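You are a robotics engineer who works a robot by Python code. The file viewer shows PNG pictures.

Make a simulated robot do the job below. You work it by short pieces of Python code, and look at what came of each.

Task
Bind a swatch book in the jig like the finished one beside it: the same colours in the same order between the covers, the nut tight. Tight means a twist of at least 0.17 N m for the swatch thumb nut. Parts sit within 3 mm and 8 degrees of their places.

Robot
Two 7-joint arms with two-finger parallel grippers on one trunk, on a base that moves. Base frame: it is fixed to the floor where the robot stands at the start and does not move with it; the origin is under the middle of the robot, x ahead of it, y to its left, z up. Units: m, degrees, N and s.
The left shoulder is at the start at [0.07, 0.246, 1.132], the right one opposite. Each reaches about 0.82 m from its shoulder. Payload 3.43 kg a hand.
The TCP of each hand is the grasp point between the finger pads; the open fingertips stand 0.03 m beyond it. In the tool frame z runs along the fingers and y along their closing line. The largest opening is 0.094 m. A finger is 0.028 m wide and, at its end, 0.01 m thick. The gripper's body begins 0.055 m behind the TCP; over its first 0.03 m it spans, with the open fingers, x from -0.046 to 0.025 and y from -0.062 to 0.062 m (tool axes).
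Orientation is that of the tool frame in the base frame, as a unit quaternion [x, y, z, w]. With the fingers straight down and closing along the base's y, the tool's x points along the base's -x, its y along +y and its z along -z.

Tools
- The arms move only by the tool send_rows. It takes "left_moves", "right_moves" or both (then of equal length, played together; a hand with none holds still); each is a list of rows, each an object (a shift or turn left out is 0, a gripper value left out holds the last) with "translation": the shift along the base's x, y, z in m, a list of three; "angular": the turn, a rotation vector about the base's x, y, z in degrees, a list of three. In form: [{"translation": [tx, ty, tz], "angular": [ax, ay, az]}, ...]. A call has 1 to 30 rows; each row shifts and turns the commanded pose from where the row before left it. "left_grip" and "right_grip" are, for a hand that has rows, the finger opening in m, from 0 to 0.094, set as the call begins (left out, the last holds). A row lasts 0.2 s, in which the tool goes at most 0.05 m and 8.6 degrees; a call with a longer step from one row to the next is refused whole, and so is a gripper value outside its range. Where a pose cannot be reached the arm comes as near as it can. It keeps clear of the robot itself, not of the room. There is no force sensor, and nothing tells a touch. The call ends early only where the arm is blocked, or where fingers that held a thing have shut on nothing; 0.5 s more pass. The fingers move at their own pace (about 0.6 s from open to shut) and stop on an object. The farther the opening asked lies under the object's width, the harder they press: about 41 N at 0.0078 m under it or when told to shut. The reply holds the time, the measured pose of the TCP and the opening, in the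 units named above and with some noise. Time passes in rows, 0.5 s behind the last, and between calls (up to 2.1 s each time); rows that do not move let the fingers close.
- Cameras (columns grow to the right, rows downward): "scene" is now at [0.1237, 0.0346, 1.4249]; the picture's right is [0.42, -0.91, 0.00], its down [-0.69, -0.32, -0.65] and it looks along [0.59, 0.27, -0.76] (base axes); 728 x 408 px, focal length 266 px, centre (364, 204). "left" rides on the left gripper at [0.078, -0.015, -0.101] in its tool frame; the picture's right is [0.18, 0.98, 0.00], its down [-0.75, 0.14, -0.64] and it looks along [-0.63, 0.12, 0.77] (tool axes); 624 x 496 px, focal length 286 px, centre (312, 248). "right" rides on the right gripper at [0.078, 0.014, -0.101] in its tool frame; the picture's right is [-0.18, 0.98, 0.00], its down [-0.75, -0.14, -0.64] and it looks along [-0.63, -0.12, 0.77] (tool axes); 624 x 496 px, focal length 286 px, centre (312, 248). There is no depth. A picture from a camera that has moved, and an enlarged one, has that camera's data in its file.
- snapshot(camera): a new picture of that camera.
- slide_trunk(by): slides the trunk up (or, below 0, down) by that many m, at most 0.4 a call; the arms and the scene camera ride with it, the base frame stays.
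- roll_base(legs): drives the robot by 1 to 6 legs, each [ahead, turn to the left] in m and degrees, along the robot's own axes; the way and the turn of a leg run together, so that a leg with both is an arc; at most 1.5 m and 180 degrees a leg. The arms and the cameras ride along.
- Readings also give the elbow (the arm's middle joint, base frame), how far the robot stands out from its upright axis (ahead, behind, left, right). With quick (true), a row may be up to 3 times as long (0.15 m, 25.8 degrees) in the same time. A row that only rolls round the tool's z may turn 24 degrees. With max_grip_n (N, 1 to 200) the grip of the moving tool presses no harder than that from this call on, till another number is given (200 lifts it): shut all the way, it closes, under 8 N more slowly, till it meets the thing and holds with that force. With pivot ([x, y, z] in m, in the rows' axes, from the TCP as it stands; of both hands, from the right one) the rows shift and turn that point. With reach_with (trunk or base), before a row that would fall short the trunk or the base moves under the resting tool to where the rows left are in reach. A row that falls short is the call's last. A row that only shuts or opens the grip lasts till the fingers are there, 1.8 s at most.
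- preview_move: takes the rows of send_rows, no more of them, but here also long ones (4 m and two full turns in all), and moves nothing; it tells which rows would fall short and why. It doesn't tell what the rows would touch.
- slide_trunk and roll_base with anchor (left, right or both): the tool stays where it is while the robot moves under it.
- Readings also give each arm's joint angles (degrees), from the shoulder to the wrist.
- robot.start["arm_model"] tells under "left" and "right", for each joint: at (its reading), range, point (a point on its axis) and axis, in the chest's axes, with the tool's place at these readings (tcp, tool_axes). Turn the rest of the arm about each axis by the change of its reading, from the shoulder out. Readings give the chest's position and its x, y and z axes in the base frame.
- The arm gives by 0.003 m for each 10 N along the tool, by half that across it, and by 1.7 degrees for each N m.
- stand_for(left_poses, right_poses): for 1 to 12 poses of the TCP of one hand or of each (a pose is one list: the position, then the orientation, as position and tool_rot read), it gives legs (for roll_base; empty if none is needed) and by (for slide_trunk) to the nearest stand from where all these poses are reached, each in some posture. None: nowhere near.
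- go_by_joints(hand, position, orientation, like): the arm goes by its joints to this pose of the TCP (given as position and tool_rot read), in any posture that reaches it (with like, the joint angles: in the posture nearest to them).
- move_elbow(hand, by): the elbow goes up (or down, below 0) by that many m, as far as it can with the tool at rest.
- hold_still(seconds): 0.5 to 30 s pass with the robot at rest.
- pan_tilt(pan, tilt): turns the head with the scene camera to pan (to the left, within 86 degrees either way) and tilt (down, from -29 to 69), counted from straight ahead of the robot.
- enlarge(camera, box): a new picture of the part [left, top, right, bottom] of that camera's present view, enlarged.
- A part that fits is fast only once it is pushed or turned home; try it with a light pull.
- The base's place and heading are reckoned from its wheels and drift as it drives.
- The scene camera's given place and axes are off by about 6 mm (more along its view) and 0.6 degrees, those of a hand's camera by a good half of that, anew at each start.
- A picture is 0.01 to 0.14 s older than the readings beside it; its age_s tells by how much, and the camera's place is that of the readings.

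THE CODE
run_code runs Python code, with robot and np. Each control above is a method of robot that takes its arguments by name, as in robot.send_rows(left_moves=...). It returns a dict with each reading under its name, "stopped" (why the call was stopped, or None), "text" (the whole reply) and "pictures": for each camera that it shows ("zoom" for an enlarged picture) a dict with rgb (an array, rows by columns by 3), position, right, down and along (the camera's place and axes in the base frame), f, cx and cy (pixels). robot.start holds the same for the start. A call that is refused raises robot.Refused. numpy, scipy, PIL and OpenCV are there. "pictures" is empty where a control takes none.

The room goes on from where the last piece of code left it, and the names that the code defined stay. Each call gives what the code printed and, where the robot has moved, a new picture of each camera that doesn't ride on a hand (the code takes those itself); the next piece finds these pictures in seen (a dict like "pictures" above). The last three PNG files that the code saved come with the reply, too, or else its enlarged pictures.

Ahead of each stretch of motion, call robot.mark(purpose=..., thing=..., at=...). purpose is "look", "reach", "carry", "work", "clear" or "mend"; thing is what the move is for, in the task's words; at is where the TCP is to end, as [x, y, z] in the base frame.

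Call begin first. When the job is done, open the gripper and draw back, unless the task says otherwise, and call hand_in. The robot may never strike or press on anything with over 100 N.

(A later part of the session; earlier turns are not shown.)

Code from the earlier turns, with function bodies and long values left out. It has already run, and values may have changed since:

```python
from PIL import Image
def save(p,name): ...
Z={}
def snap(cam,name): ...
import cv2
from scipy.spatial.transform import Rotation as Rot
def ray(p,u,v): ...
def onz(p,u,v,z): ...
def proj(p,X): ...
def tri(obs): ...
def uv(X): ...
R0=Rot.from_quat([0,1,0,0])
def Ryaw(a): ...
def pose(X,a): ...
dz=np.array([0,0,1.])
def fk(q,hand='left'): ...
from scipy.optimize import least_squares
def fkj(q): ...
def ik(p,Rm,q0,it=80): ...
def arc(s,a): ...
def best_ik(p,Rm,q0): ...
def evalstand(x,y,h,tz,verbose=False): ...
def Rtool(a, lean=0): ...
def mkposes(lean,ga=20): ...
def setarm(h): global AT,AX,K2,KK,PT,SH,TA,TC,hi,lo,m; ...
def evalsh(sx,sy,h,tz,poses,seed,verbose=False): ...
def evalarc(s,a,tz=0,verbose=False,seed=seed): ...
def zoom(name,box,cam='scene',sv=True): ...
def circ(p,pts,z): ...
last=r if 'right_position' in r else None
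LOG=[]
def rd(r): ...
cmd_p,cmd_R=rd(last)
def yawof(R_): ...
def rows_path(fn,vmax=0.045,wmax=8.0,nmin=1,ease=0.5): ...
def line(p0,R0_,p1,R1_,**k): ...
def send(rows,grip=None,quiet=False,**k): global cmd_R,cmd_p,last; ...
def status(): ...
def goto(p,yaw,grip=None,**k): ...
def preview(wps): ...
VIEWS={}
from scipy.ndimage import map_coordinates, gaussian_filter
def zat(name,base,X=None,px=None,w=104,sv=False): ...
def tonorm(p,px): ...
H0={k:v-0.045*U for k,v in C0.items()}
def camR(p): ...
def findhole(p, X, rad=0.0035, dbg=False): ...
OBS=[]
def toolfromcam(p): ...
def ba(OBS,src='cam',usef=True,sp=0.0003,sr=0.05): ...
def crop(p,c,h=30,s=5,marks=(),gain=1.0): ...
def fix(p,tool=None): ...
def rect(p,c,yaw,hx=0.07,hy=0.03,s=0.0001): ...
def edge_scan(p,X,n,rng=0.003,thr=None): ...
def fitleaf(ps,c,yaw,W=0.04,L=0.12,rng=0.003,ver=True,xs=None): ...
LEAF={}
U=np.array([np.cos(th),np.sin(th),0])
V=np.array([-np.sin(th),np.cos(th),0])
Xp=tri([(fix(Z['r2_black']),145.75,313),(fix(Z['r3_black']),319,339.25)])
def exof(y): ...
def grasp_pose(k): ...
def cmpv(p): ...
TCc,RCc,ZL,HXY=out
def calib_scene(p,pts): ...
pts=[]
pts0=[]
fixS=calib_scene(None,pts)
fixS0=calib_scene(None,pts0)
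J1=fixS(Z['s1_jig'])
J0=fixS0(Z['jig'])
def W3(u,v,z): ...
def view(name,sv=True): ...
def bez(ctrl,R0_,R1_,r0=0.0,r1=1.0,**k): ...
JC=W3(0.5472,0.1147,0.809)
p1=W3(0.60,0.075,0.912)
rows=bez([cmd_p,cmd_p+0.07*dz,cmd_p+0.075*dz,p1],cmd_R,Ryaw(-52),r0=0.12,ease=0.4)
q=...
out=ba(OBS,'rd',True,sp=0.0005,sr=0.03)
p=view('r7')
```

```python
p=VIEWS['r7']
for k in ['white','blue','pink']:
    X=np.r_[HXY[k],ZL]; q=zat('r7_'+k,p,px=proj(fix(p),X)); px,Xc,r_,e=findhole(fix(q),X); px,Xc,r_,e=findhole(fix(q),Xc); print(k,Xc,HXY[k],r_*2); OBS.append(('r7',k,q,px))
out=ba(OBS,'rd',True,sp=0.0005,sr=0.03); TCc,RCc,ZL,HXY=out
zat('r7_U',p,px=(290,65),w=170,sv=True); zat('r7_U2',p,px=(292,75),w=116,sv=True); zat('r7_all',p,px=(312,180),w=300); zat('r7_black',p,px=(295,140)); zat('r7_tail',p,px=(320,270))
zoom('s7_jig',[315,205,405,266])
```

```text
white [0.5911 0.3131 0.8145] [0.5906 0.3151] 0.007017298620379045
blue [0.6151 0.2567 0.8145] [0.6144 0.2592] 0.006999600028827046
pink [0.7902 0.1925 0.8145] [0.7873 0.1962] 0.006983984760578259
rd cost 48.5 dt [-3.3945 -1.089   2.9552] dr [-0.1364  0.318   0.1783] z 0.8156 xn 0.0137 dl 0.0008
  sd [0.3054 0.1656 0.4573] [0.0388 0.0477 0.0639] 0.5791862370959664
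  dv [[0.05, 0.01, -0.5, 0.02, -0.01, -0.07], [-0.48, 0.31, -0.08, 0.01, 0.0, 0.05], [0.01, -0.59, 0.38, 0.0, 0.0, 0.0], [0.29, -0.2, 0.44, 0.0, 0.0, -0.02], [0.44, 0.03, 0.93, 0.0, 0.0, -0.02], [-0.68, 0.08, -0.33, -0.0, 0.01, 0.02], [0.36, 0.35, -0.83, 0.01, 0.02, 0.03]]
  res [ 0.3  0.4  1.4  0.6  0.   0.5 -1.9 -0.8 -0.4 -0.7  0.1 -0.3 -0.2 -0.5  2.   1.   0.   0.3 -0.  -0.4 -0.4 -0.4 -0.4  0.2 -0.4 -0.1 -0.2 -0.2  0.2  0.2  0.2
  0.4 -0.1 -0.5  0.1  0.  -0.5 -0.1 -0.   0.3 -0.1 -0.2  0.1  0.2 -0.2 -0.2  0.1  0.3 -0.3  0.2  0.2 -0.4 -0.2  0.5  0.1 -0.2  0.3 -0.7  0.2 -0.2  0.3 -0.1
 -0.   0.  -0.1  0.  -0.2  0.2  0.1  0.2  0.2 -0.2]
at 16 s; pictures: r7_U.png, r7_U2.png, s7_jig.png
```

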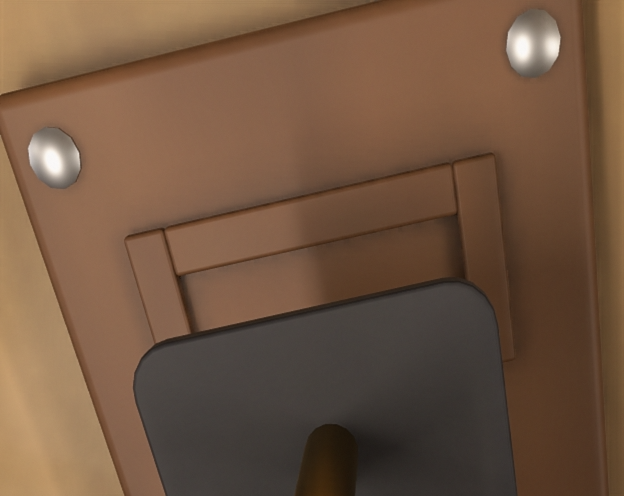

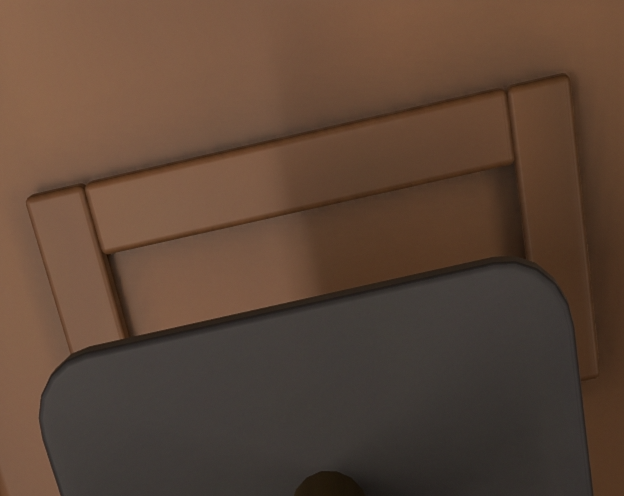

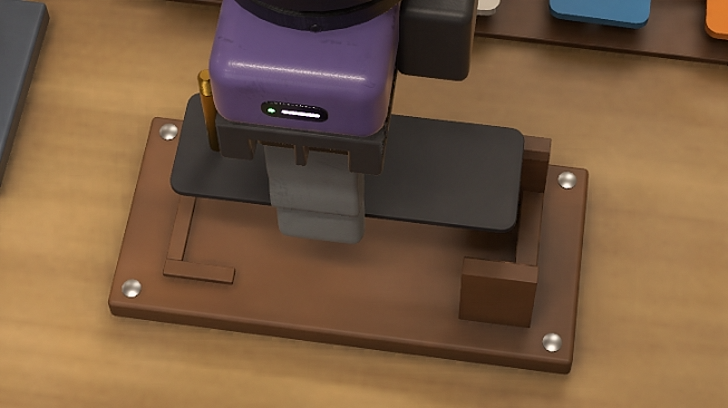

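```python
def refine_view(v,sp=0.0007,sr=0.03):
    p=VIEWS[v]; tp,tR=p['cmd'][0],toolfromcam(p)[1]; ob=[o for o in OBS if o[0]==v]
    def res(x):
        T=(tp+x[:3],Rot.from_rotvec(x[3:])*tR)
        return np.r_[np.concatenate([(proj(fix(q,T),np.r_[HXY[k],ZL])-px)/q['f']/0.0003 for _,k,q,px in ob]),x[:3]/sp,x[3:]/np.radians(sr)]
    x=least_squares(res,np.zeros(6),x_scale=0.001).x; p['tool']=(tp+x[:3],Rot.from_rotvec(x[3:])*tR); return x
for v in VIEWS: print(v,(refine_view(v)*1000).round(2))
ks=list(HXY); 
Xp=tri([(fix(Z['r2_black']),145.75,313),(fix(Z['r3_black']),319,339.25)]); print(Xp,Xp[0][2]-ZL)
pts=[(q,px,np.r_[HXY[k],ZL],s) for (q,px,_,s),k in zip(pts,ks)]+[(Z['s3_hand'],np.array([305,309.5]),Xp[0],0.0006)]
fixS=calib_scene(None,pts); J1=fixS(Z['s1_jig']); A=fix(Z['r7_U']); B=fix(Z['r7_U2']); G=fix(Z['r6_guide'])
for n,o in [('scr_nl',[(J1,86,264),(A,54,158)]),('scr_fl',[(J1,130,76),(A,533.5,42.5)]),('U out nl',[(J1,127,229),(B,26,196)]),('U out fl',[(J1,157.5,96),(B,569,74)]),('U in fl',[(J1,171,114),(B,514,162)]),('U in nl',[(J1,146,232),(B,105,253)]),('guide base out',[(J1,478,301),(G,191,87)]),('guide top out',[(J1,482,248),(G,72,222)]),('guide top out2',[(J1,571,257),(G,113,438)])]:
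    X=tri(o); print(n,uv(X[0]),X[1])
# tool-frame camera; use a flipped frame (z up) so that the same helpers apply
def intool(p): return fix(p,(np.zeros(3),R0))
for nm in ['r5_all','r7_all']:
    for z in [-0.026]: c,y=fitleaf([intool(Z[nm])],[0.006,0,z],0,xs=np.r_[np.linspace(-0.052,-0.025,20),np.linspace(0.04,0.052,10)])
im=np.vstack([rect(intool(Z['r7_all']),[0.006,0,-0.026],0),rect(A,W3(0.5472,0.1147,0.8125),-69.8)]).copy()
im=np.clip(im*1.4,0,255).astype(np.uint8)
for y0 in (0,600): cv2.rectangle(im,(100,100+y0),(1300,500+y0),(0,255,0),1)
Image.fromarray(im).save('t.png')
```

```text
r1 [ 0.06  0.02 -0.58  0.23 -0.21 -1.23]
r2 [-0.49  0.32 -0.09  0.11  0.01  0.83]
r3 [ 0.01 -0.6   0.38  0.05  0.01  0.06]
r4 [ 0.29 -0.2   0.44  0.05  0.03 -0.27]
r5 [ 0.44  0.03  0.94  0.05  0.04 -0.27]
r6 [-0.69  0.08 -0.34 -0.    0.1   0.34]
r7 [ 0.41  0.33 -0.92  0.1   0.19  0.56]
(array([0.6599, 0.1324, 0.8617]), [0.0, 0.0]) 0.04605253999107117
[-0.2645  1.8925 -5.0415] [ 0.0293  0.1337 -0.4099] [-0.2  0.1  0.1  0.  -0.6 -0.7 -0.3  0.1  0.1 -0.   0.1  0.3  0.3  0.1 -0.1  0.1 -0.1 -0.2  0.3  0.4  0.4 -0.1 -0.   0.3 -0.7  0.1  0.2 -0.7]
scr_nl [0.5131 0.1914 0.8122] [0.0001, 0.0001]
scr_fl [0.5792 0.1915 0.8124] [0.0001, 0.0001]
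U out nl [0.5219 0.1806 0.821 ] [0.0012, 0.0012]
U out fl [0.5727 0.181  0.8135] [0.0, 0.0]
U in fl [0.5666 0.1752 0.8142] [0.0001, 0.0001]
U in nl [0.5256 0.1751 0.8132] [0.0, 0.0]
guide base out [0.5176 0.0715 0.8117] [0.0002, 0.0002]
guide top out [0.5173 0.0713 0.85  ] [0.0, 0.0]
guide top out2 [0.5176 0.0459 0.8508] [0.0002, 0.0002]
leaf c [ 0.0055 -0.0002 -0.026 ] yaw 0.06 W 39.49 L 119.83 n 87 mad 0.045
leaf c [ 0.0055  0.     -0.026 ] yaw 0.11 W 39.85 L 119.55 n 88 mad 0.038
at 16 s; pictures: t.png
```

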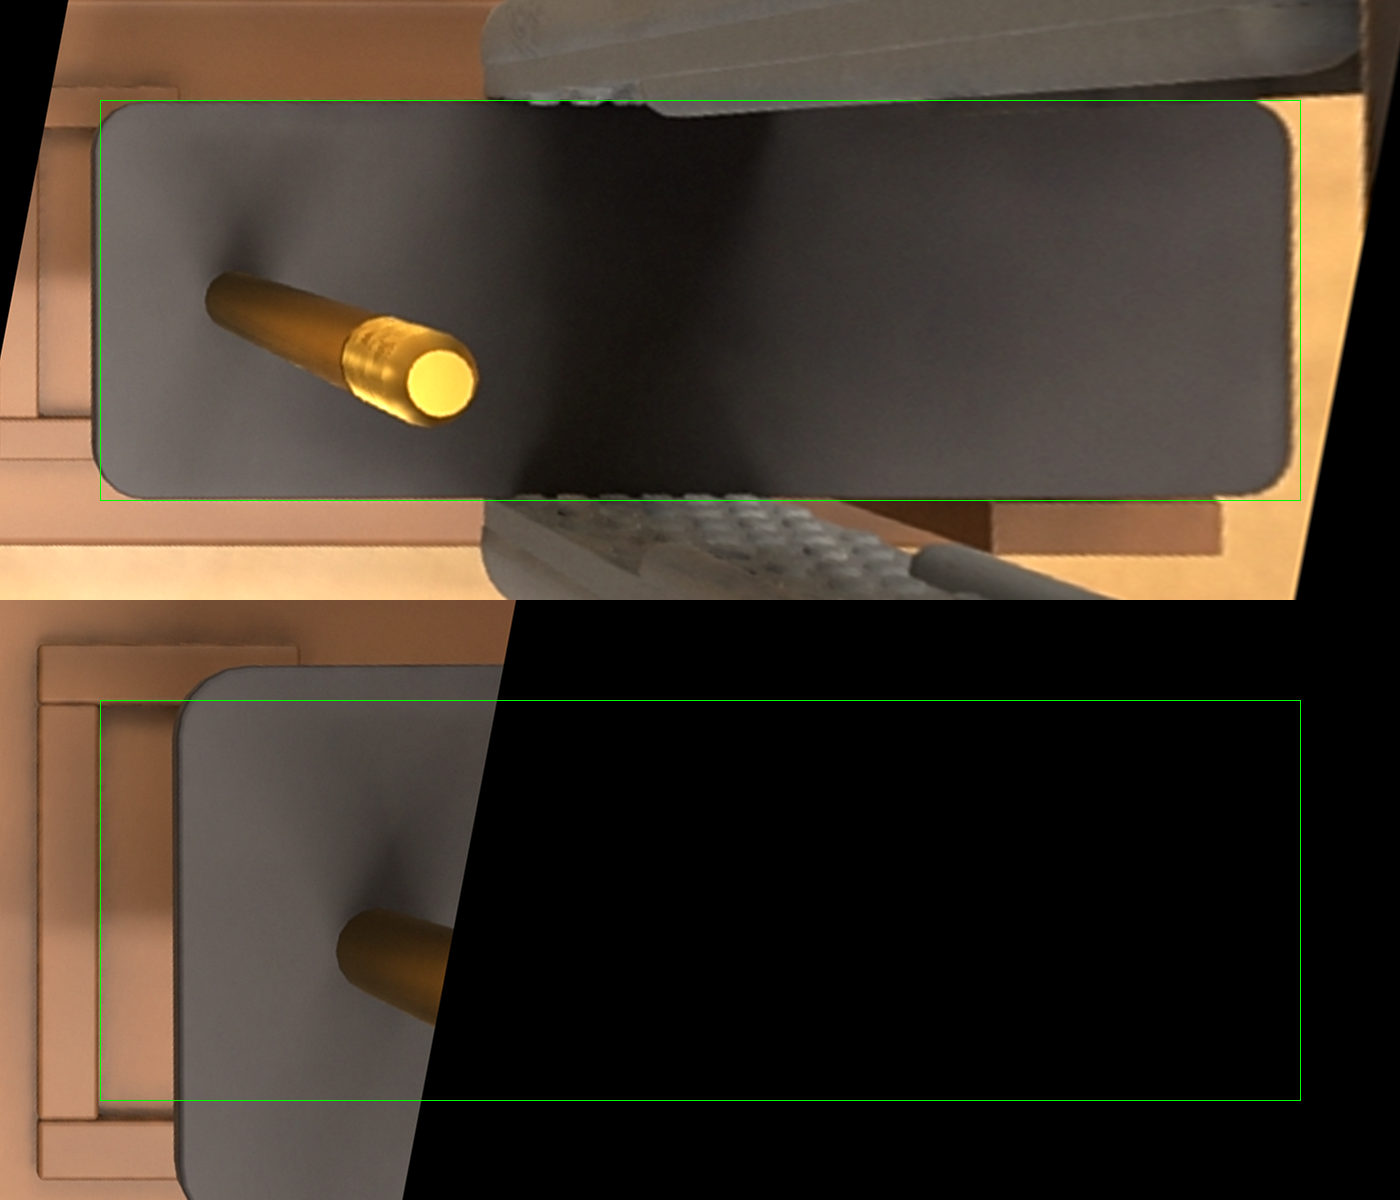

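```python
RJ=Rot.from_rotvec([0,0.2,0],degrees=True)*Ryaw(-70.0)
def gotoR(p,R_,grip=None,**k): return send(line(cmd_p,cmd_R,p,R_,**k),grip)
t=W3(0.5456,0.1197,0.857)
send(bez([cmd_p,t+0.028*dz,t+0.02*dz,t],cmd_R,RJ,r1=0.3,vmax=0.012,ease=0.7))
p=view('r8',False); cmpv(p)
def locate(v,ks=('white','blue'),ver=True):
    p=VIEWS[v]
    for k in ks:
        X=np.r_[HXY[k],ZL]; c=proj(fix(p),X)
        if not(12<c[0]<612 and 12<c[1]<300): continue
        q=zat(v+'_'+k,p,px=c); px,Xc,r_,e=findhole(fix(q),X); px,Xc,r_,e=findhole(fix(q),Xc); OBS.append((v,k,q,px))
        if ver: print(k,((Xc[:2]-HXY[k])*1000).round(2),round(r_*2000,3))
    x=refine_view(v); print('true-cmd uvz',(uv(x[:3])*1000).round(2))
locate('r8')
A8=fix(zat('r8_U',p,px=(290,80),w=200,sv=True)); zat('r8_all',p,px=(312,180),w=300)
def overlay(p,c,yaw,gain=1.4):
    im=np.clip(rect(p,c,yaw,0.085,0.04)*gain,0,255).astype(np.uint8); cv2.rectangle(im,(250,200),(1450,600),(0,255,0),1); cv2.circle(im,(390,400),35,(0,255,0),1); return im
Image.fromarray(overlay(A8,W3(0.5461,0.1143,0.8138),-69.8)).save('t.png')
tp,tR=p['tool']; print('cover centre',uv(tp+tR.apply([-0.0055,0,0.026])),'yaw',yawof(tR))
zoom('s8_jig',[315,210,405,266])
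```

```text
t 17.6 p [0.4704 0.3009 0.8568] err mm [-0.31  0.17 -0.2 ] rot err [-0.28 -0.    0.04] w 0.0389 q [147.1, -15.4, 11.9, 124.6, 23.9, -24.4, 133.4] chest z 1.133
cam-cmd [ 1.   -0.34  0.29] [-0.34  0.07 -0.  ] rd-cmd [0. 0. 0.] [-0.34  0.07 -0.  ] age 0.03
white [-0.13 -0.35] 6.944
blue [-0.08 -0.3 ] 6.884
true-cmd uvz [0.14 0.39 0.12]
cover centre [0.5456 0.1145 0.8311] yaw -70.01180354433639
at 18 s; pictures: scene, r8_U.png, t.png, s8_jig.png
```

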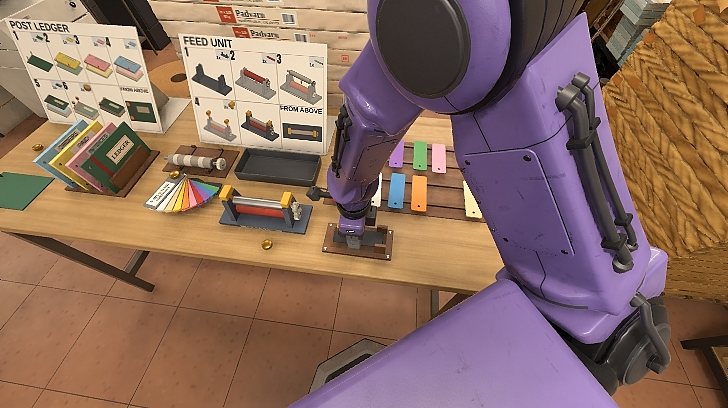

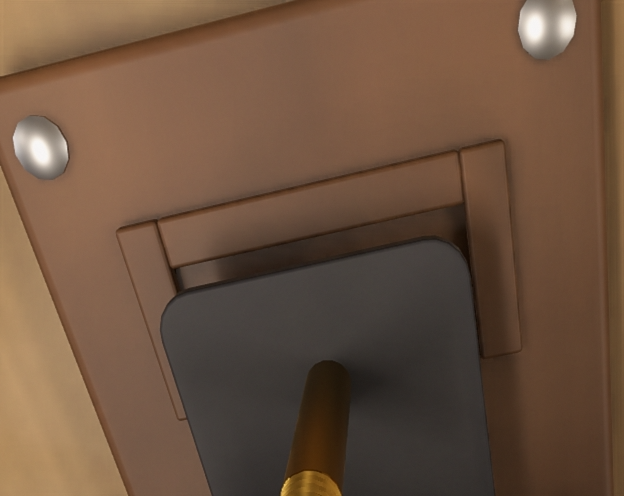

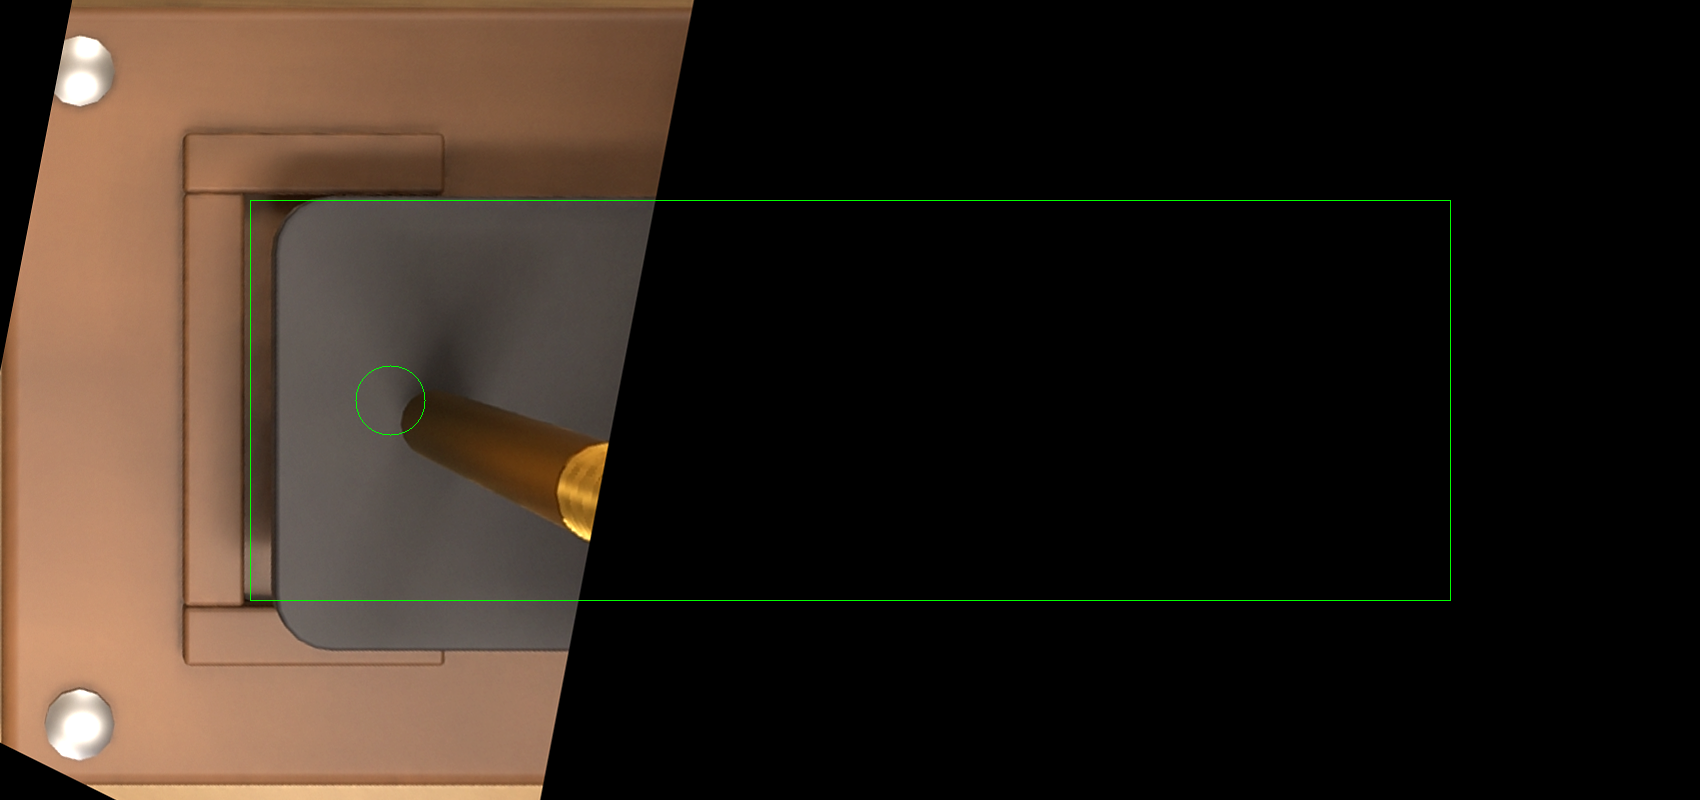

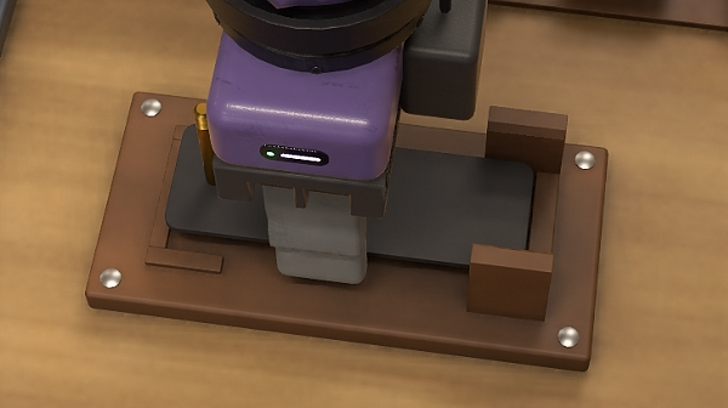

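```python
RJ=Rot.from_rotvec([0.25,0.15,0],degrees=True)*Ryaw(-69.9)
t=W3(0.5462,0.1195,0.8412)
send(bez([cmd_p,t+0.012*dz,t+0.008*dz,t],cmd_R,RJ,r1=0.4,vmax=0.006,ease=0.7))
p=view('r9',False); cmpv(p); locate('r9')
A9=fix(zat('r9_U',p,px=(290,100),w=220)); q=zat('r9_all',p,px=(312,175),w=330,sv=True)
Image.fromarray(overlay(fix(q),W3(0.5461,0.1143,0.8142),-69.8)).save('t.png')
fitleaf([intool(q)],[0.006,0,-0.026],0,xs=np.r_[np.linspace(-0.038,-0.025,20),np.linspace(0.03,0.038,10)],rng=0.002)
tp,tR=p['tool']; print('cover centre',uv(tp+tR.apply([-0.0055,0,0.026])),'yaw',yawof(tR))
zoom('s9_jig',[315,212,405,266])
```

```text
t 18.7 p [0.4723 0.3006 0.8423] err mm [ 0.96 -0.15  1.1 ] rot err [-0.11  0.45 -0.15] w 0.0389 q [144.0, -15.0, 11.3, 124.0, 23.5, -21.5, 131.7] chest z 1.133
cam-cmd [ 1.26 -0.83  1.48] [-0.17  0.27 -0.13] rd-cmd [0. 0. 0.] [-0.17  0.27 -0.13] age 0.025
white [-1.92  0.68] 6.894
Traceback (most recent call last):
  File "code36", line 5, in <module>
    p=view('r9',False); cmpv(p); locate('r9')
                                 ~~~~~~^^^^^^
  File "code35", line 12, in locate
    q=zat(v+'_'+k,p,px=c); px,Xc,r_,e=findhole(fix(q),X); px,Xc,r_,e=findhole(fix(q),Xc); OBS.append((v,k,q,px))
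                                                                     ~~~~~~~~^^^^^^^^^^^
  File "code21", line 24, in findhole
    so=least_squares(lambda x:np.hypot(*(pts-x[:2]).T)-x[2],[cx,cy,rad/s],loss='soft_l1',f_scale=1); cx,cy,r_=so.x
  File "code21", line 24, in <lambda>
    so=least_squares(lambda x:np.hypot(*(pts-x[:2]).T)-x[2],[cx,cy,rad/s],loss='soft_l1',f_scale=1); cx,cy,r_=so.x
                                         ~~~^~~~~~
ValueError: operands could not be broadcast together with shapes (0,) (2,)
at 19 s; pictures: scene, 130_zoom.png, 131_zoom.png
```

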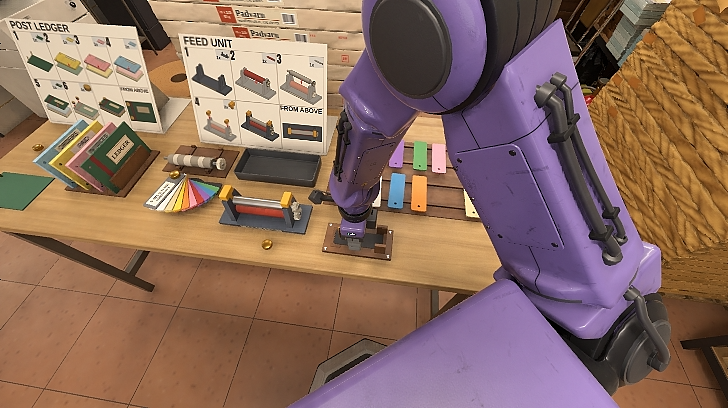

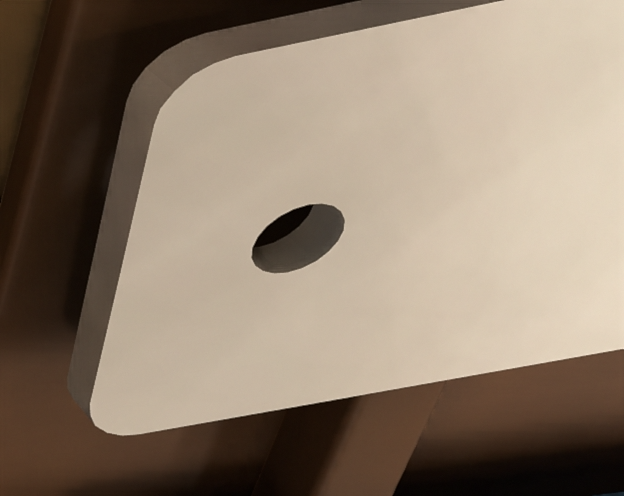

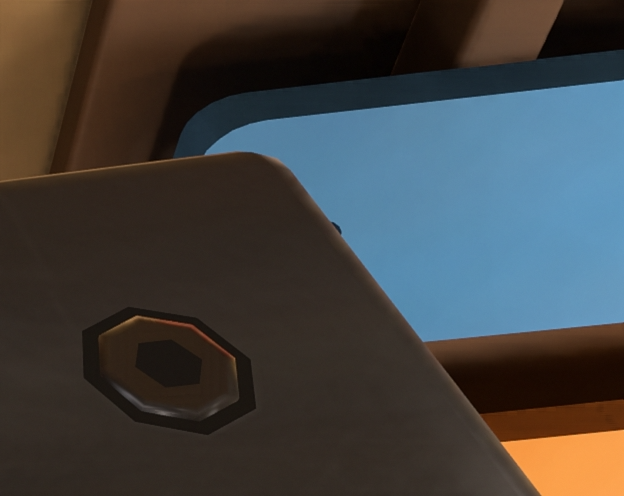

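```python
x=refine_view('r9'); print(uv(x[:3])*1000)
A9=fix(zat('r9_U',p,px=(290,100),w=160,sv=True)); q=zat('r9_all',p,px=(312,175),w=330)
Image.fromarray(overlay(fix(q),W3(0.5461,0.1143,0.8148),-69.8)).save('t.png')
fitleaf([intool(q)],[0.006,0,-0.026],0,xs=np.r_[np.linspace(-0.038,-0.025,20),np.linspace(0.03,0.038,10)],rng=0.002)
tp,tR=p['tool']; print('cover centre',uv(tp+tR.apply([-0.0055,0,0.026])),'yaw',yawof(tR))
zoom('s9_jig',[315,215,405,266])
def fkerr(r=None,c=None):
    r=r or last; c=cmd_p if c is None else c
    pp,RR,_,_=fkj(np.array(r['right_joint angles'])); A=np.array(r['chest axes']).T; return (uv(A@pp+r['chest position']-c)*1000).round(2)
for c_,R_,r in LOG: print(fkerr(r,c_))
```

```text
[ 0.7418 -0.4795  0.9945]
leaf c [ 0.0055 -0.     -0.026 ] yaw 0.18 W 39.74 L 119.67 n 88 mad 0.038
cover centre [0.5468 0.1136 0.8162] yaw -70.02975550466589
[-0.11  0.87  0.61]
[-0.35 -0.4   0.34]
[ 0.69 -0.02  0.74]
[ 0.2  -0.29  0.78]
[-0.6   0.62 -0.24]
[ 0.23  0.43 -0.61]
[-0.01  1.12  0.58]
[ 0.01 -0.09  1.52]
at 19 s; pictures: r9_U.png, t.png, s9_jig.png
```

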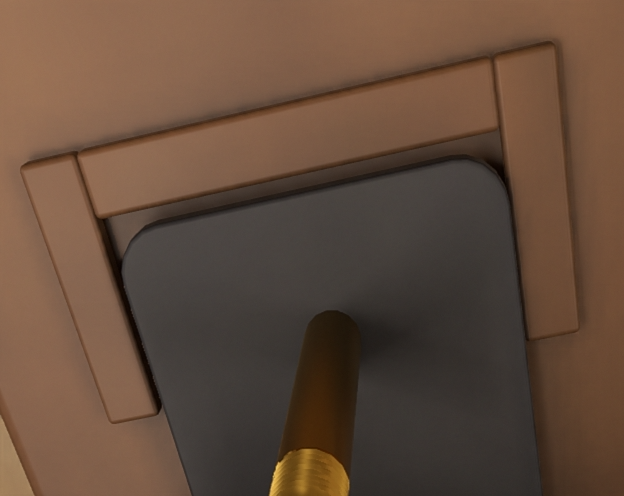

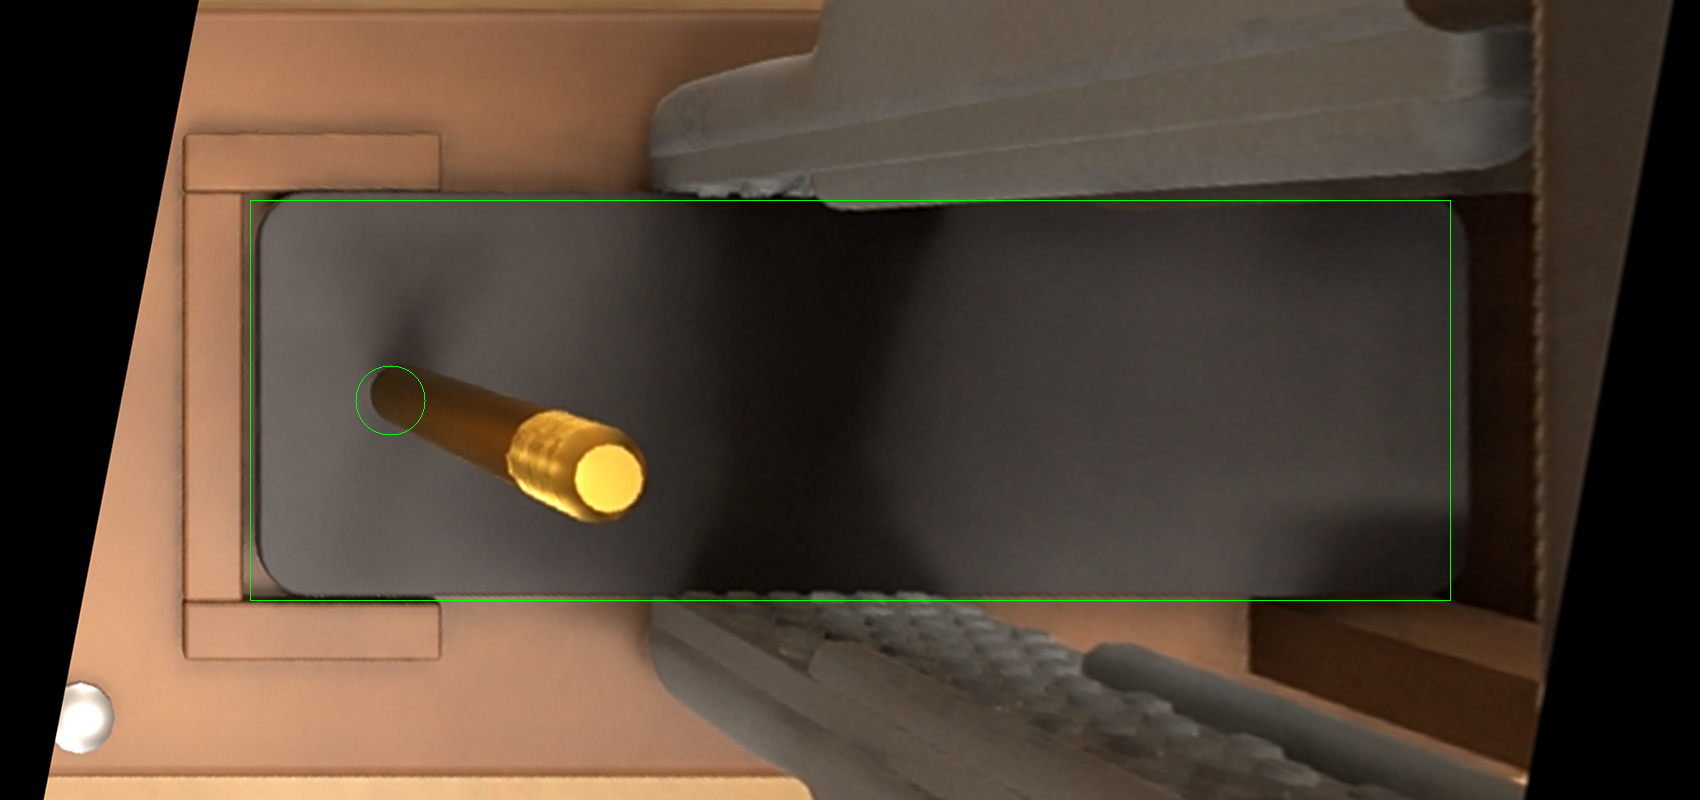

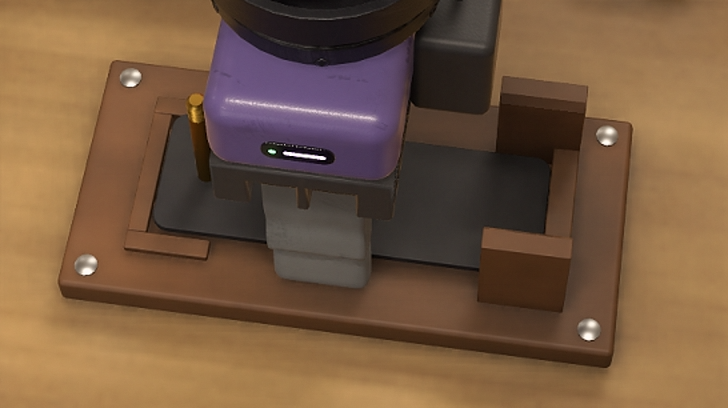

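```python
robot.mark(purpose='clear',thing='black back cover',at=[float(x) for x in cmd_p+0.001*dz])
send([{'translation':[0,0,0.001]}],grip=0.047)
p=view('r10',False); cmpv(p); locate('r10',('white',)); print(fkerr())
A=fix(zat('r10_U',p,px=(290,100),w=160)); q=zat('r10_all',p,px=(312,175),w=330); zat('r10_post',p,px=(292,150),sv=True); zat('r10_scrN',p,px=proj(fix(p),W3(0.5131,0.1914,0.812))); zat('r10_scrF',p,px=proj(fix(p),W3(0.5792,0.1914,0.812)))
Image.fromarray(overlay(fix(q),W3(0.5461,0.1143,0.8156),-69.8)).save('t.png')
fitleaf([intool(q)],[0.006,0,-0.026],0,xs=np.r_[np.linspace(-0.038,-0.025,20),np.linspace(0.03,0.038,10)],rng=0.002)
fitleaf([fix(q)],W3(0.5461,0.1143,0.8156),-69.8,xs=np.r_[np.linspace(-0.038,-0.025,20),np.linspace(0.03,0.038,10)],rng=0.002)
zoom('s10_jig',[315,215,405,266])
```

```text
t 19.5 p [0.4724 0.3007 0.8423] err mm [ 1.06 -0.05  0.1 ] rot err [ 0.04  0.07 -0.15] w 0.0473 q [144.0, -15.1, 11.3, 124.0, 23.5, -21.4, 131.7] chest z 1.1329
cam-cmd [ 1.26 -0.74  0.44] [-0.12  0.16 -0.13] rd-cmd [0. 0. 0.] [-0.12  0.16 -0.13] age 0.022
white [-0.98  0.17] 6.946
true-cmd uvz [ 0.47 -0.11  0.47]
[ 0.2  -0.03  0.29]
leaf c [ 0.0045 -0.0008 -0.026 ] yaw 0.25 W 39.37 L 118.31 n 87 mad 0.041
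leaf c [0.4725 0.2958 0.8156] yaw -69.72 W 39.7 L 119.0 n 88 mad 0.037
at 20 s; pictures: scene, r10_post.png, t.png, s10_jig.png
```

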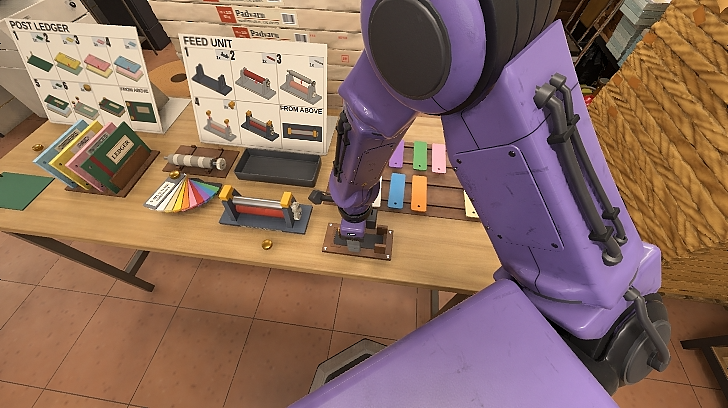

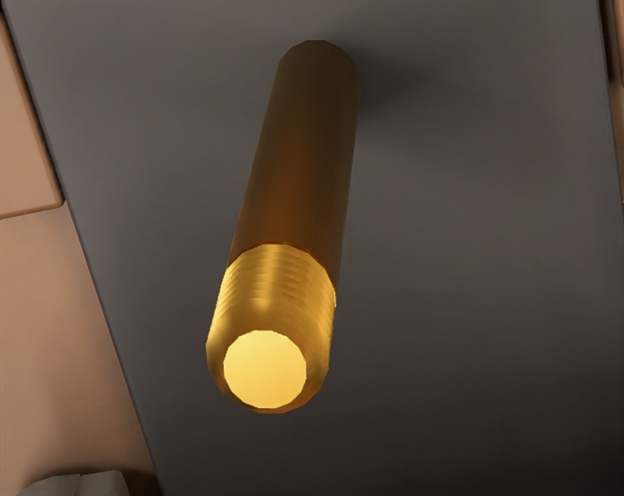

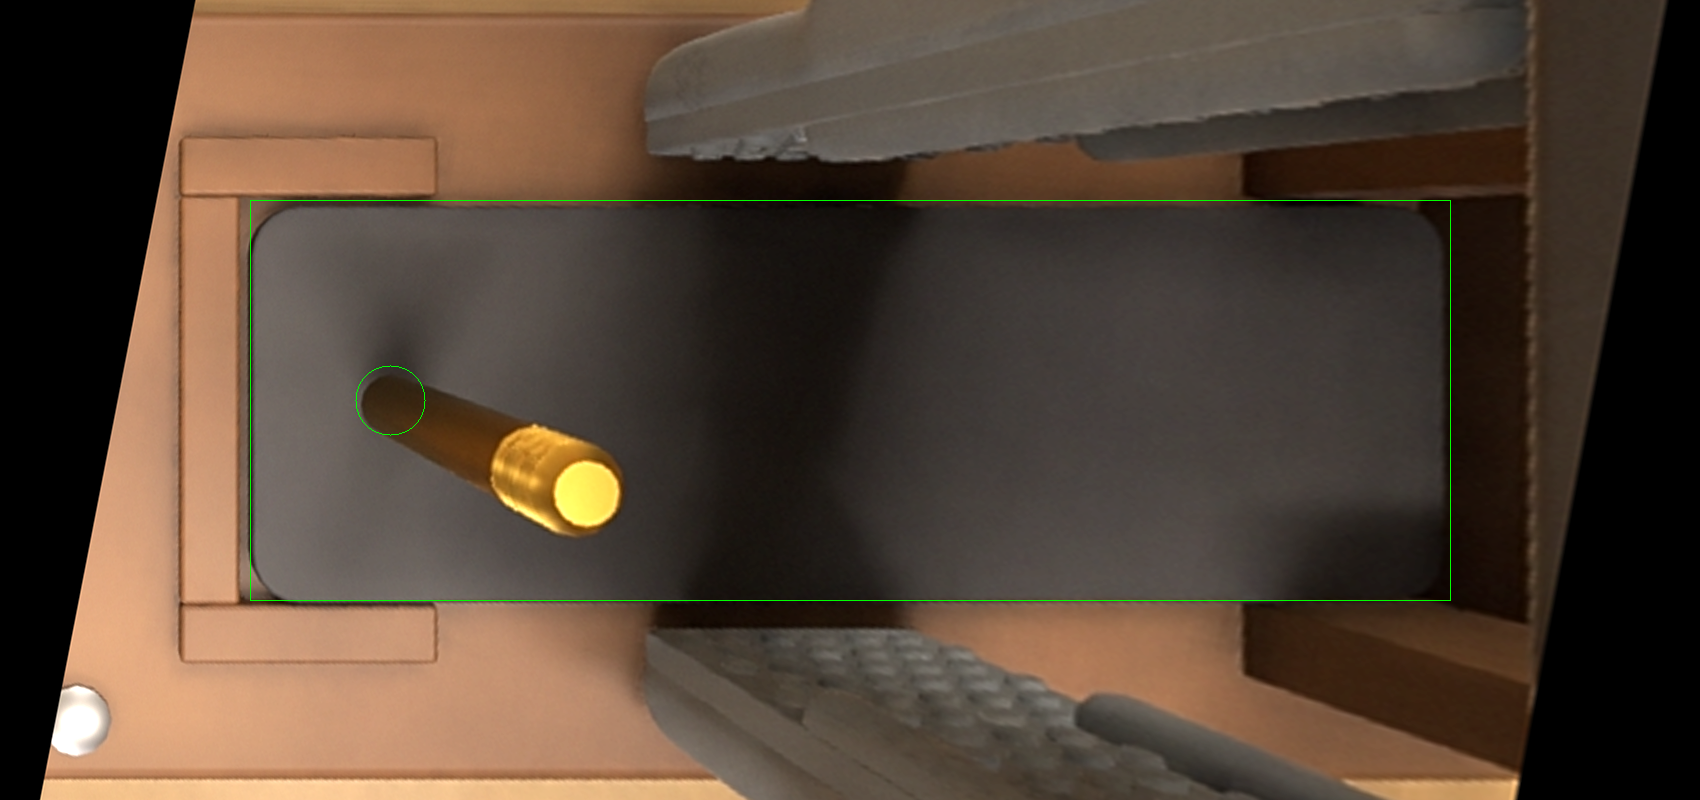

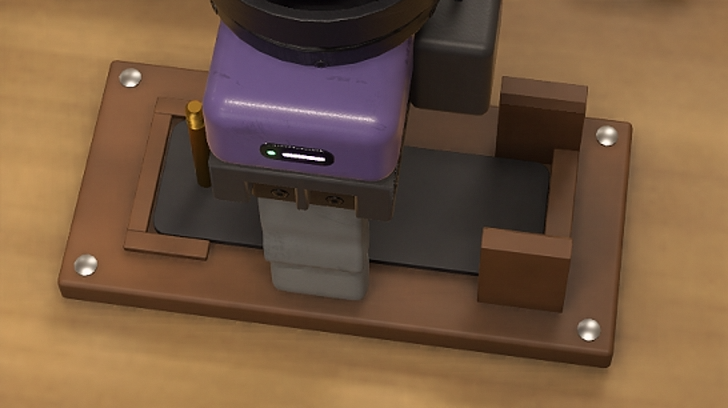

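```python
def patch(p,X,s=0.00005,n=160):
    g=(np.arange(2*n+1)-n)*s; gx,gy=np.meshgrid(g,g); P_=np.stack([X[0]+gx,X[1]+gy,np.full_like(gx,X[2])],-1); q=proj(p,P_)
    im=cv2.remap(p['rgb'],(q[...,0]-0.5).astype(np.float32),(q[...,1]-0.5).astype(np.float32),cv2.INTER_LINEAR).astype(float)
    H,W=p['rgb'].shape[:2]; ok=(q[...,0]>2)&(q[...,0]<W-2)&(q[...,1]>2)&(q[...,1]<H-2); return im,ok
def circfit(f,ok,cx,cy,r0,r1):
    for it in range(3):
        pts=[]
        for a in np.linspace(0,2*np.pi,90,endpoint=False):
            rr=np.arange(r0,r1,0.5); yy,xx=cy+rr*np.sin(a),cx+rr*np.cos(a)
            if map_coordinates(ok.astype(float),[yy,xx],order=0).min()<1: continue
            v=map_coordinates(f,[yy,xx],order=1); j=np.argmin(np.gradient(v)); pts.append((xx[j],yy[j]))
        pts=np.array(pts)
        if len(pts)<30: return None
        so=least_squares(lambda x:np.hypot(*(pts-x[:2]).T)-x[2],[cx,cy,(r0+r1)/2],loss='cauchy',f_scale=4 if it==0 else 1.5); cx,cy,r_=so.x
    return cx,cy,r_,np.median(np.abs(so.fun)),len(pts)
def findscrew(p,X):
    s=0.00005;n=160; im,ok=patch(p,X,s,n); f=gaussian_filter((im[...,2]+1)/(im[...,0]+1),1.5)
    mk=(f>0.8)&ok; 
    if mk.sum()<3000: return None
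    cy,cx=np.array(np.nonzero(mk)).mean(1); o=circfit(f,ok,cx,cy,52,88)
    if o is None: return None
    Xc=np.array([X[0]+(o[0]-n)*s,X[1]+(o[1]-n)*s,X[2]]); return proj(p,Xc),Xc,o[2]*s*2,o[3]*s,o[4]
def findtip(p,X):
    s=0.00005;n=100; im,ok=patch(p,X,s,n); f=gaussian_filter(im[...,1],1.0); f=f if f[n-10:n+10,n-10:n+10].mean()>np.median(f[n-50:n+50,[n-50,n+50]]) else -f
    o=circfit(f,ok,n,n,28,52); Xc=np.array([X[0]+(o[0]-n)*s,X[1]+(o[1]-n)*s,X[2]]); return proj(p,Xc),Xc,o[2]*s*2,o[3]*s
SN=W3(0.5131,0.1914,0.8113); SF=W3(0.5792,0.1914,0.8113)
for nm in ['r7_U','r8_U','r10_scrN','r10_scrF']:
    for X in (SN,SF):
        o=findscrew(fix(Z[nm]),X)
        if o: print(nm,uv(o[1])*1000,round(o[2]*1000,3),round(o[3]*1000,3),o[4])
q=fix(Z['r10_post']); o=findtip(q,onz(q,264.5,369,0.8613)); print(uv(o[1])*1000,o[2:])
for nm in ['r7_black','r6_black']:
    q=intool(Z[nm]); o=findtip(q,np.array([-0.0405,0,0.02])); print(o[1]*1000,o[2:])
```

```text
r7_U [512.812  191.4356 811.3   ] 6.956 0.048 90
r7_U [579.2409 191.3819 811.3   ] 7.027 0.039 81
r8_U [512.7849 191.3127 811.3   ] 6.984 0.043 90
r8_U [579.3532 191.3156 811.3   ] 7.114 0.03 58
r10_scrN [512.4096 191.5711 811.3   ] 7.02 0.035 90
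r10_scrF [579.1739 191.5555 811.3   ] 7.069 0.033 53
[545.4515 159.792  861.3   ] (np.float64(0.004071048125885771), np.float64(1.1238160746481542e-05))
[-40.0885  -0.3248  20.    ] (np.float64(0.004087436223837031), np.float64(6.354682556355585e-06))
[-40.0859  -0.3248  20.    ] (np.float64(0.00407786354551872), np.float64(1.2282620529907718e-05))
at 20 s; pictures: none, as the robot has not moved
```

```python
SN=W3(0.5128,0.1914,0.8113); SF=W3(0.57925,0.1914,0.8113); POST=W3(0.54585,0.1598,0.862)
YAW={'yellow':18.9,'grey':20.2,'purple':20.2,'green':20.2,'pink':19.35,'red':20.2,'white':23.85,'blue':19.1,'orange':20.2,'tan':20.2}
for k in YAW:
    LEAF[k]=(np.r_[HXY[k],ZL]+0.046*exof(YAW[k]),YAW[k]); print(k,uv(grasp_pose(k)[0])*1000)
from scipy.ndimage import gaussian_filter1d
def flow(pts,R0_,R1_,rot=(0.08,0.88),rad=0.02,v0=0.012,v1=0.006,acc=0.016,vmax=0.046,wmax=8.2):
    # polyline with rounded corners; speed in m per row, eased at both ends; the hand turns on the way
    pts=np.array(pts,float); P_=[pts[0]]
    for i in range(1,len(pts)-1):
        a,b,c=pts[i-1],pts[i],pts[i+1]; la,lc=np.linalg.norm(a-b),np.linalg.norm(c-b); ra,rc=(rad[i-1] if np.ndim(rad) else (rad,rad))
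        s=b+(a-b)/la*min(ra,la); e=b+(c-b)/lc*min(rc,lc)
        P_+=[(1-t)**2*s+2*t*(1-t)*b+t*t*e for t in np.linspace(0,1,30)]
    P_=np.array(P_+[pts[-1]]); sl=np.r_[0,np.cumsum(np.linalg.norm(np.diff(P_,axis=0),axis=1)+1e-9)]; Ltot=sl[-1]
    s=np.linspace(0,Ltot,1000); w=(R1_*R0_.inv()).as_rotvec(); ang=np.degrees(np.linalg.norm(w))
    f=gaussian_filter1d(np.clip((s/Ltot-rot[0])/(rot[1]-rot[0]),0,1),15,mode='nearest'); f=(f-f[0])/(f[-1]-f[0])
    v=np.minimum.reduce([np.full_like(s,vmax),np.sqrt(v0**2+2*acc*s),np.sqrt(v1**2+1.0*acc*(Ltot-s)),wmax/(np.gradient(f,s)*ang+1e-9)])
    T=np.r_[0,np.cumsum(np.diff(s)/(0.5*(v[1:]+v[:-1])))]; n=int(np.ceil(T[-1])); ss=np.interp(np.linspace(0,T[-1],n+1),T,s)
    Q=np.stack([np.interp(ss,sl,P_[:,j]) for j in range(3)],1); ff=np.interp(ss,s,f)
    return [{'translation':[float(x) for x in Q[i+1]-Q[i]],'angular':[float(x) for x in np.degrees(w)*(ff[i+1]-ff[i])]} for i in range(n)]
def setz(p,z): return np.array([p[0],p[1],z])
def reach_rows(k,off=0.0):
    g,y=grasp_pose(k); g=setz(g+off*V,0.8410)
    return flow([cmd_p,setz(cmd_p,max(0.905,cmd_p[2]+0.03)),setz(g,0.895),g],cmd_R,Ryaw(y),rad=[(0.022,0.04),(0.05,0.03)],rot=(0.17,0.88)),g
rows,g=reach_rows('green',0.0007)
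P_=cmd_p+np.cumsum([r['translation'] for r in rows],0)
for a,r in zip(P_,rows): print(uv(a),round(r['angular'][2],1))
print(robot.preview_move(right_moves=rows)['text'])
```

```text
yellow [851.7754 176.4796 841.6478]
grey [849.4778 112.4453 841.6478]
purple [850.0342  40.2379 841.6478]
green [850.1503 -31.7182 841.6478]
pink [845.9822 -88.3801 841.6478]
red [705.0517 184.1995 841.6478]
white [702.3847  94.0991 841.6478]
blue [705.5445  30.1553 841.6478]
orange [705.0472 -31.6668 841.6478]
tan [ 705.0672 -175.7454  841.6478]
[0.5462 0.1195 0.8608] 0.0
[0.5489 0.1182 0.8933] 0.0
[0.5797 0.1029 0.9039] 4.6
[0.6034 0.0912 0.9031] 7.8
[0.6272 0.0794 0.9023] 7.8
[0.6509 0.0677 0.9016] 7.8
[0.6746 0.0559 0.9008] 7.8
[0.6983 0.0442 0.9   ] 7.8
[0.7221 0.0324 0.8992] 7.8
[0.7458 0.0207 0.8984] 7.8
[0.7695 0.0089 0.8977] 7.8
[ 0.7932 -0.0028  0.8969] 7.8
[ 0.8169 -0.0146  0.8955] 7.8
[ 0.8402 -0.0261  0.8869] 7.0
[ 0.8501 -0.031   0.8669] 0.5
[ 0.8502 -0.031   0.8503] 0.0
[ 0.8502 -0.031   0.841 ] 0.0
every row is in reach
at 20 s; pictures: scene
```

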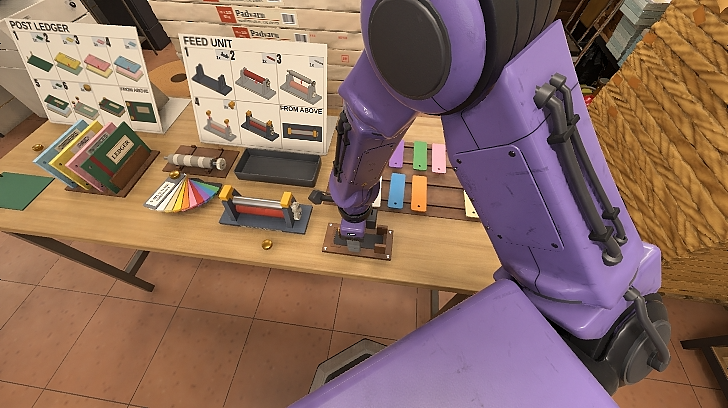

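```python
def reach(k,off=0.0,grip=None):
    g,y=grasp_pose(k); g=setz(g+off*V,0.8410)
    rows=flow([cmd_p,setz(cmd_p,max(0.905,cmd_p[2]+0.03)),setz(g,0.897),g],cmd_R,Ryaw(y),rad=[(0.022,0.04),(0.05,0.026)],rot=(0.17,0.87),v1=0.001)
    robot.mark(purpose='reach',thing=NAME[k],at=[float(x) for x in g]); send(rows,grip)
    return inhand(k,'pre')
NAME={k:k+' swatch' for k in YAW}; NAME['grey']='grey front cover'
def inhand(k,tag,sv=True):
    p=view(k+'_'+tag,False); X=np.array([-0.040,0,-0.026])
    q=intool(zat(k+'_'+tag+'_h',p,px=proj(intool(p),X))); px,Xc,r_,e=findhole(q,X); px,Xc,r_,e=findhole(q,Xc)
    a=zat(k+'_'+tag+'_all',p,px=(312,180),w=320,sv=sv); xs=np.r_[np.linspace(-0.052,-0.025,20),np.linspace(0.04,0.052,10)]
    c,y=fitleaf([intool(a)],Xc+[0.046,0,0],0,xs=xs,rng=0.0025)
    o=q['position']; sc=0.00349/r_; Hh=o+(Xc-o)*sc
    print(k,tag,'hole@26',(Xc*1000).round(2),'dia',round(r_*2000,3),'-> hole',(Hh*1000).round(2),'yaw',round(y,2),'fk',fkerr())
    return Xc,y,r_
reach('green',0.0007)
```

```text
t 23.3 p [0.8101 0.264  0.8421] err mm [ 1.53 -0.44  1.1 ] rot err [-0.04  0.23 -0.05] w 0.0473 q [122.9, 33.5, 3.9, 75.3, -14.1, -55.6, 43.5] chest z 1.1324
leaf c [ 0.0047 -0.0001 -0.026 ] yaw 0.09 W 39.95 L 119.57 n 88 mad 0.007
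green pre hole@26 [-41.11  -0.19 -26.  ] dia 6.955 -> hole [-40.99  -0.24 -26.44] yaw 0.09 fk [0.63 0.17 1.27]
at 23 s; pictures: scene, green_pre_all.png
```

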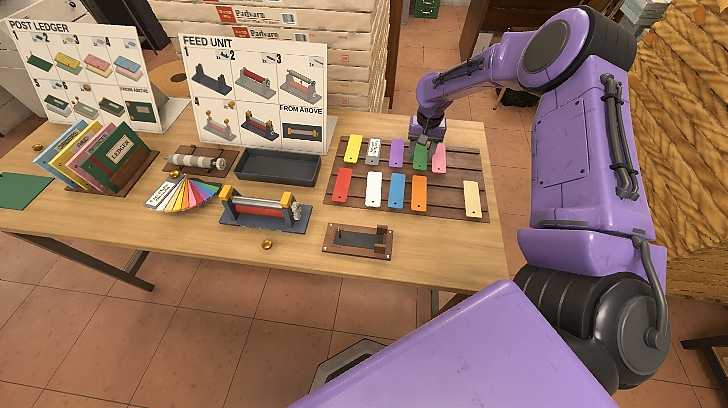

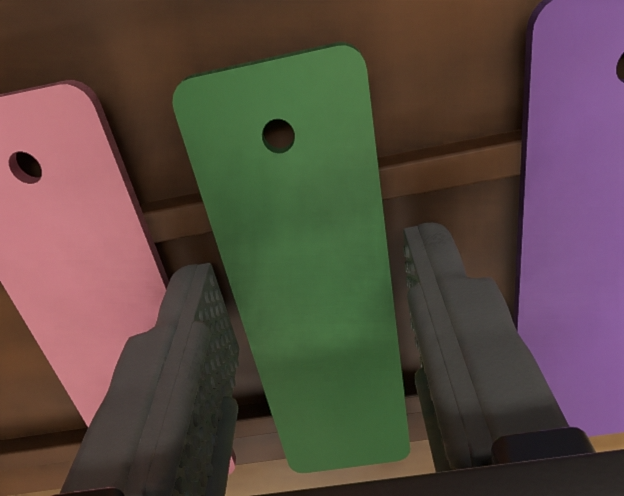

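```python
RJ=Rot.from_rotvec([0.2,0.05,0],degrees=True)*Ryaw(-69.85)
def close(k,f=22):
    r=send([{}],grip=0.0,max_grip_n=f); w=r['right_gripper_width']
    assert 0.036<w<0.041,w
def locate_jig(v):
    p=VIEWS[v]; ob=[]
    for nm,X in (('N',SN),('F',SF)):
        q=zat(v+'_scr'+nm,p,px=proj(fix(p),X)); o=findscrew(fix(q),X)
        if o: ob.append((q,o[0],X))
    tp,tR=p['cmd'][0],toolfromcam(p)[1]
    def res(x):
        T=(tp+x[:3],Rot.from_rotvec(x[3:])*tR)
        return np.r_[np.concatenate([(proj(fix(q,T),X)-px)/q['f']/0.0003 for q,px,X in ob]),x[:3]/0.001,x[3:]/np.radians(0.04)]
    s=least_squares(res,np.zeros(6),x_scale=0.001); x=s.x; p['tool']=(tp+x[:3],Rot.from_rotvec(x[3:])*tR)
    print(v,'screws',len(ob),'true-cmd',(uv(x[:3])*1000).round(2),'res',s.fun[:2*len(ob)].round(1),'tilt',(p['tool'][1]*Ryaw(-69.8).inv()).as_rotvec(degrees=True).round(2)); return x[:3]
def carry(k,hx):
    t=setz(POST-hx*V-0.0002*U-0.0002*V,0.898)
    rows=flow([cmd_p,setz(cmd_p,0.905),setz(t,0.917),t],cmd_R,RJ,rad=[(0.04,0.05),(0.04,0.013)],rot=(0.1,0.9),v0=0.006,acc=0.013,v1=0.002)
    robot.mark(purpose='carry',thing=NAME[k]+' onto the post',at=[float(x) for x in setz(t,0.845+0.004*len(DONE))]); send(rows)
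    return hover(k)
def hover(k,tag='hov'):
    Xc,y,r_=inhand(k,tag); v=k+'_'+tag; locate_jig(v); p=VIEWS[v]; tp,tR=p['tool']
    o=intool(p)['position']; Hh=o+(Xc-o)*np.clip(0.00349/r_,0.992,1.008)
    Hw=tp+tR.apply(R0.inv().apply(Hh)); e=POST-Hw; ye=-69.8-(yawof(tR)+y)
    print('post - hole uvz',(uv(e)*1000).round(2),'yaw corr',round(ye,2)); save(Z[v+'_h'],'h.png'); return setz(e,0),ye,Hh
DONE=[]
close('green'); E=carry('green',0.0410)
zoom('s_jig',[315,205,405,266])
```

```text
t 24.2 p [0.8098 0.2651 0.8431] err mm [1.23 0.66 2.1 ] rot err [-0.04  0.23 -0.05] w 0.0388 q [122.8, 33.4, 4.0, 75.2, -14.0, -55.6, 43.5] chest z 1.1324
t 28.0 p [0.471  0.3014 0.8976] err mm [-0.14  1.68 -0.4 ] rot err [-0.23  0.11 -0.04] w 0.0388 q [155.4, -14.5, 12.8, 126.7, 24.8, -31.3, 136.1] chest z 1.1327
leaf c [ 0.0048  0.     -0.026 ] yaw -0.14 W 39.97 L 119.86 n 88 mad 0.036
green hov hole@26 [-41.08   0.09 -26.  ] dia 6.969 -> hole [-41.02   0.07 -26.2 ] yaw -0.14 fk [-0.29  0.85  0.61]
green_hov screws 2 true-cmd [0.48 0.89 0.79] res [-0.2 -0.2  0.2  0.2] tilt [-0.    0.07 -0.19]
post - hole uvz [ -0.45  -0.73 -10.6 ] yaw corr 0.32
at 28 s; pictures: scene, green_hov_all.png, h.png, s_jig.png
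```

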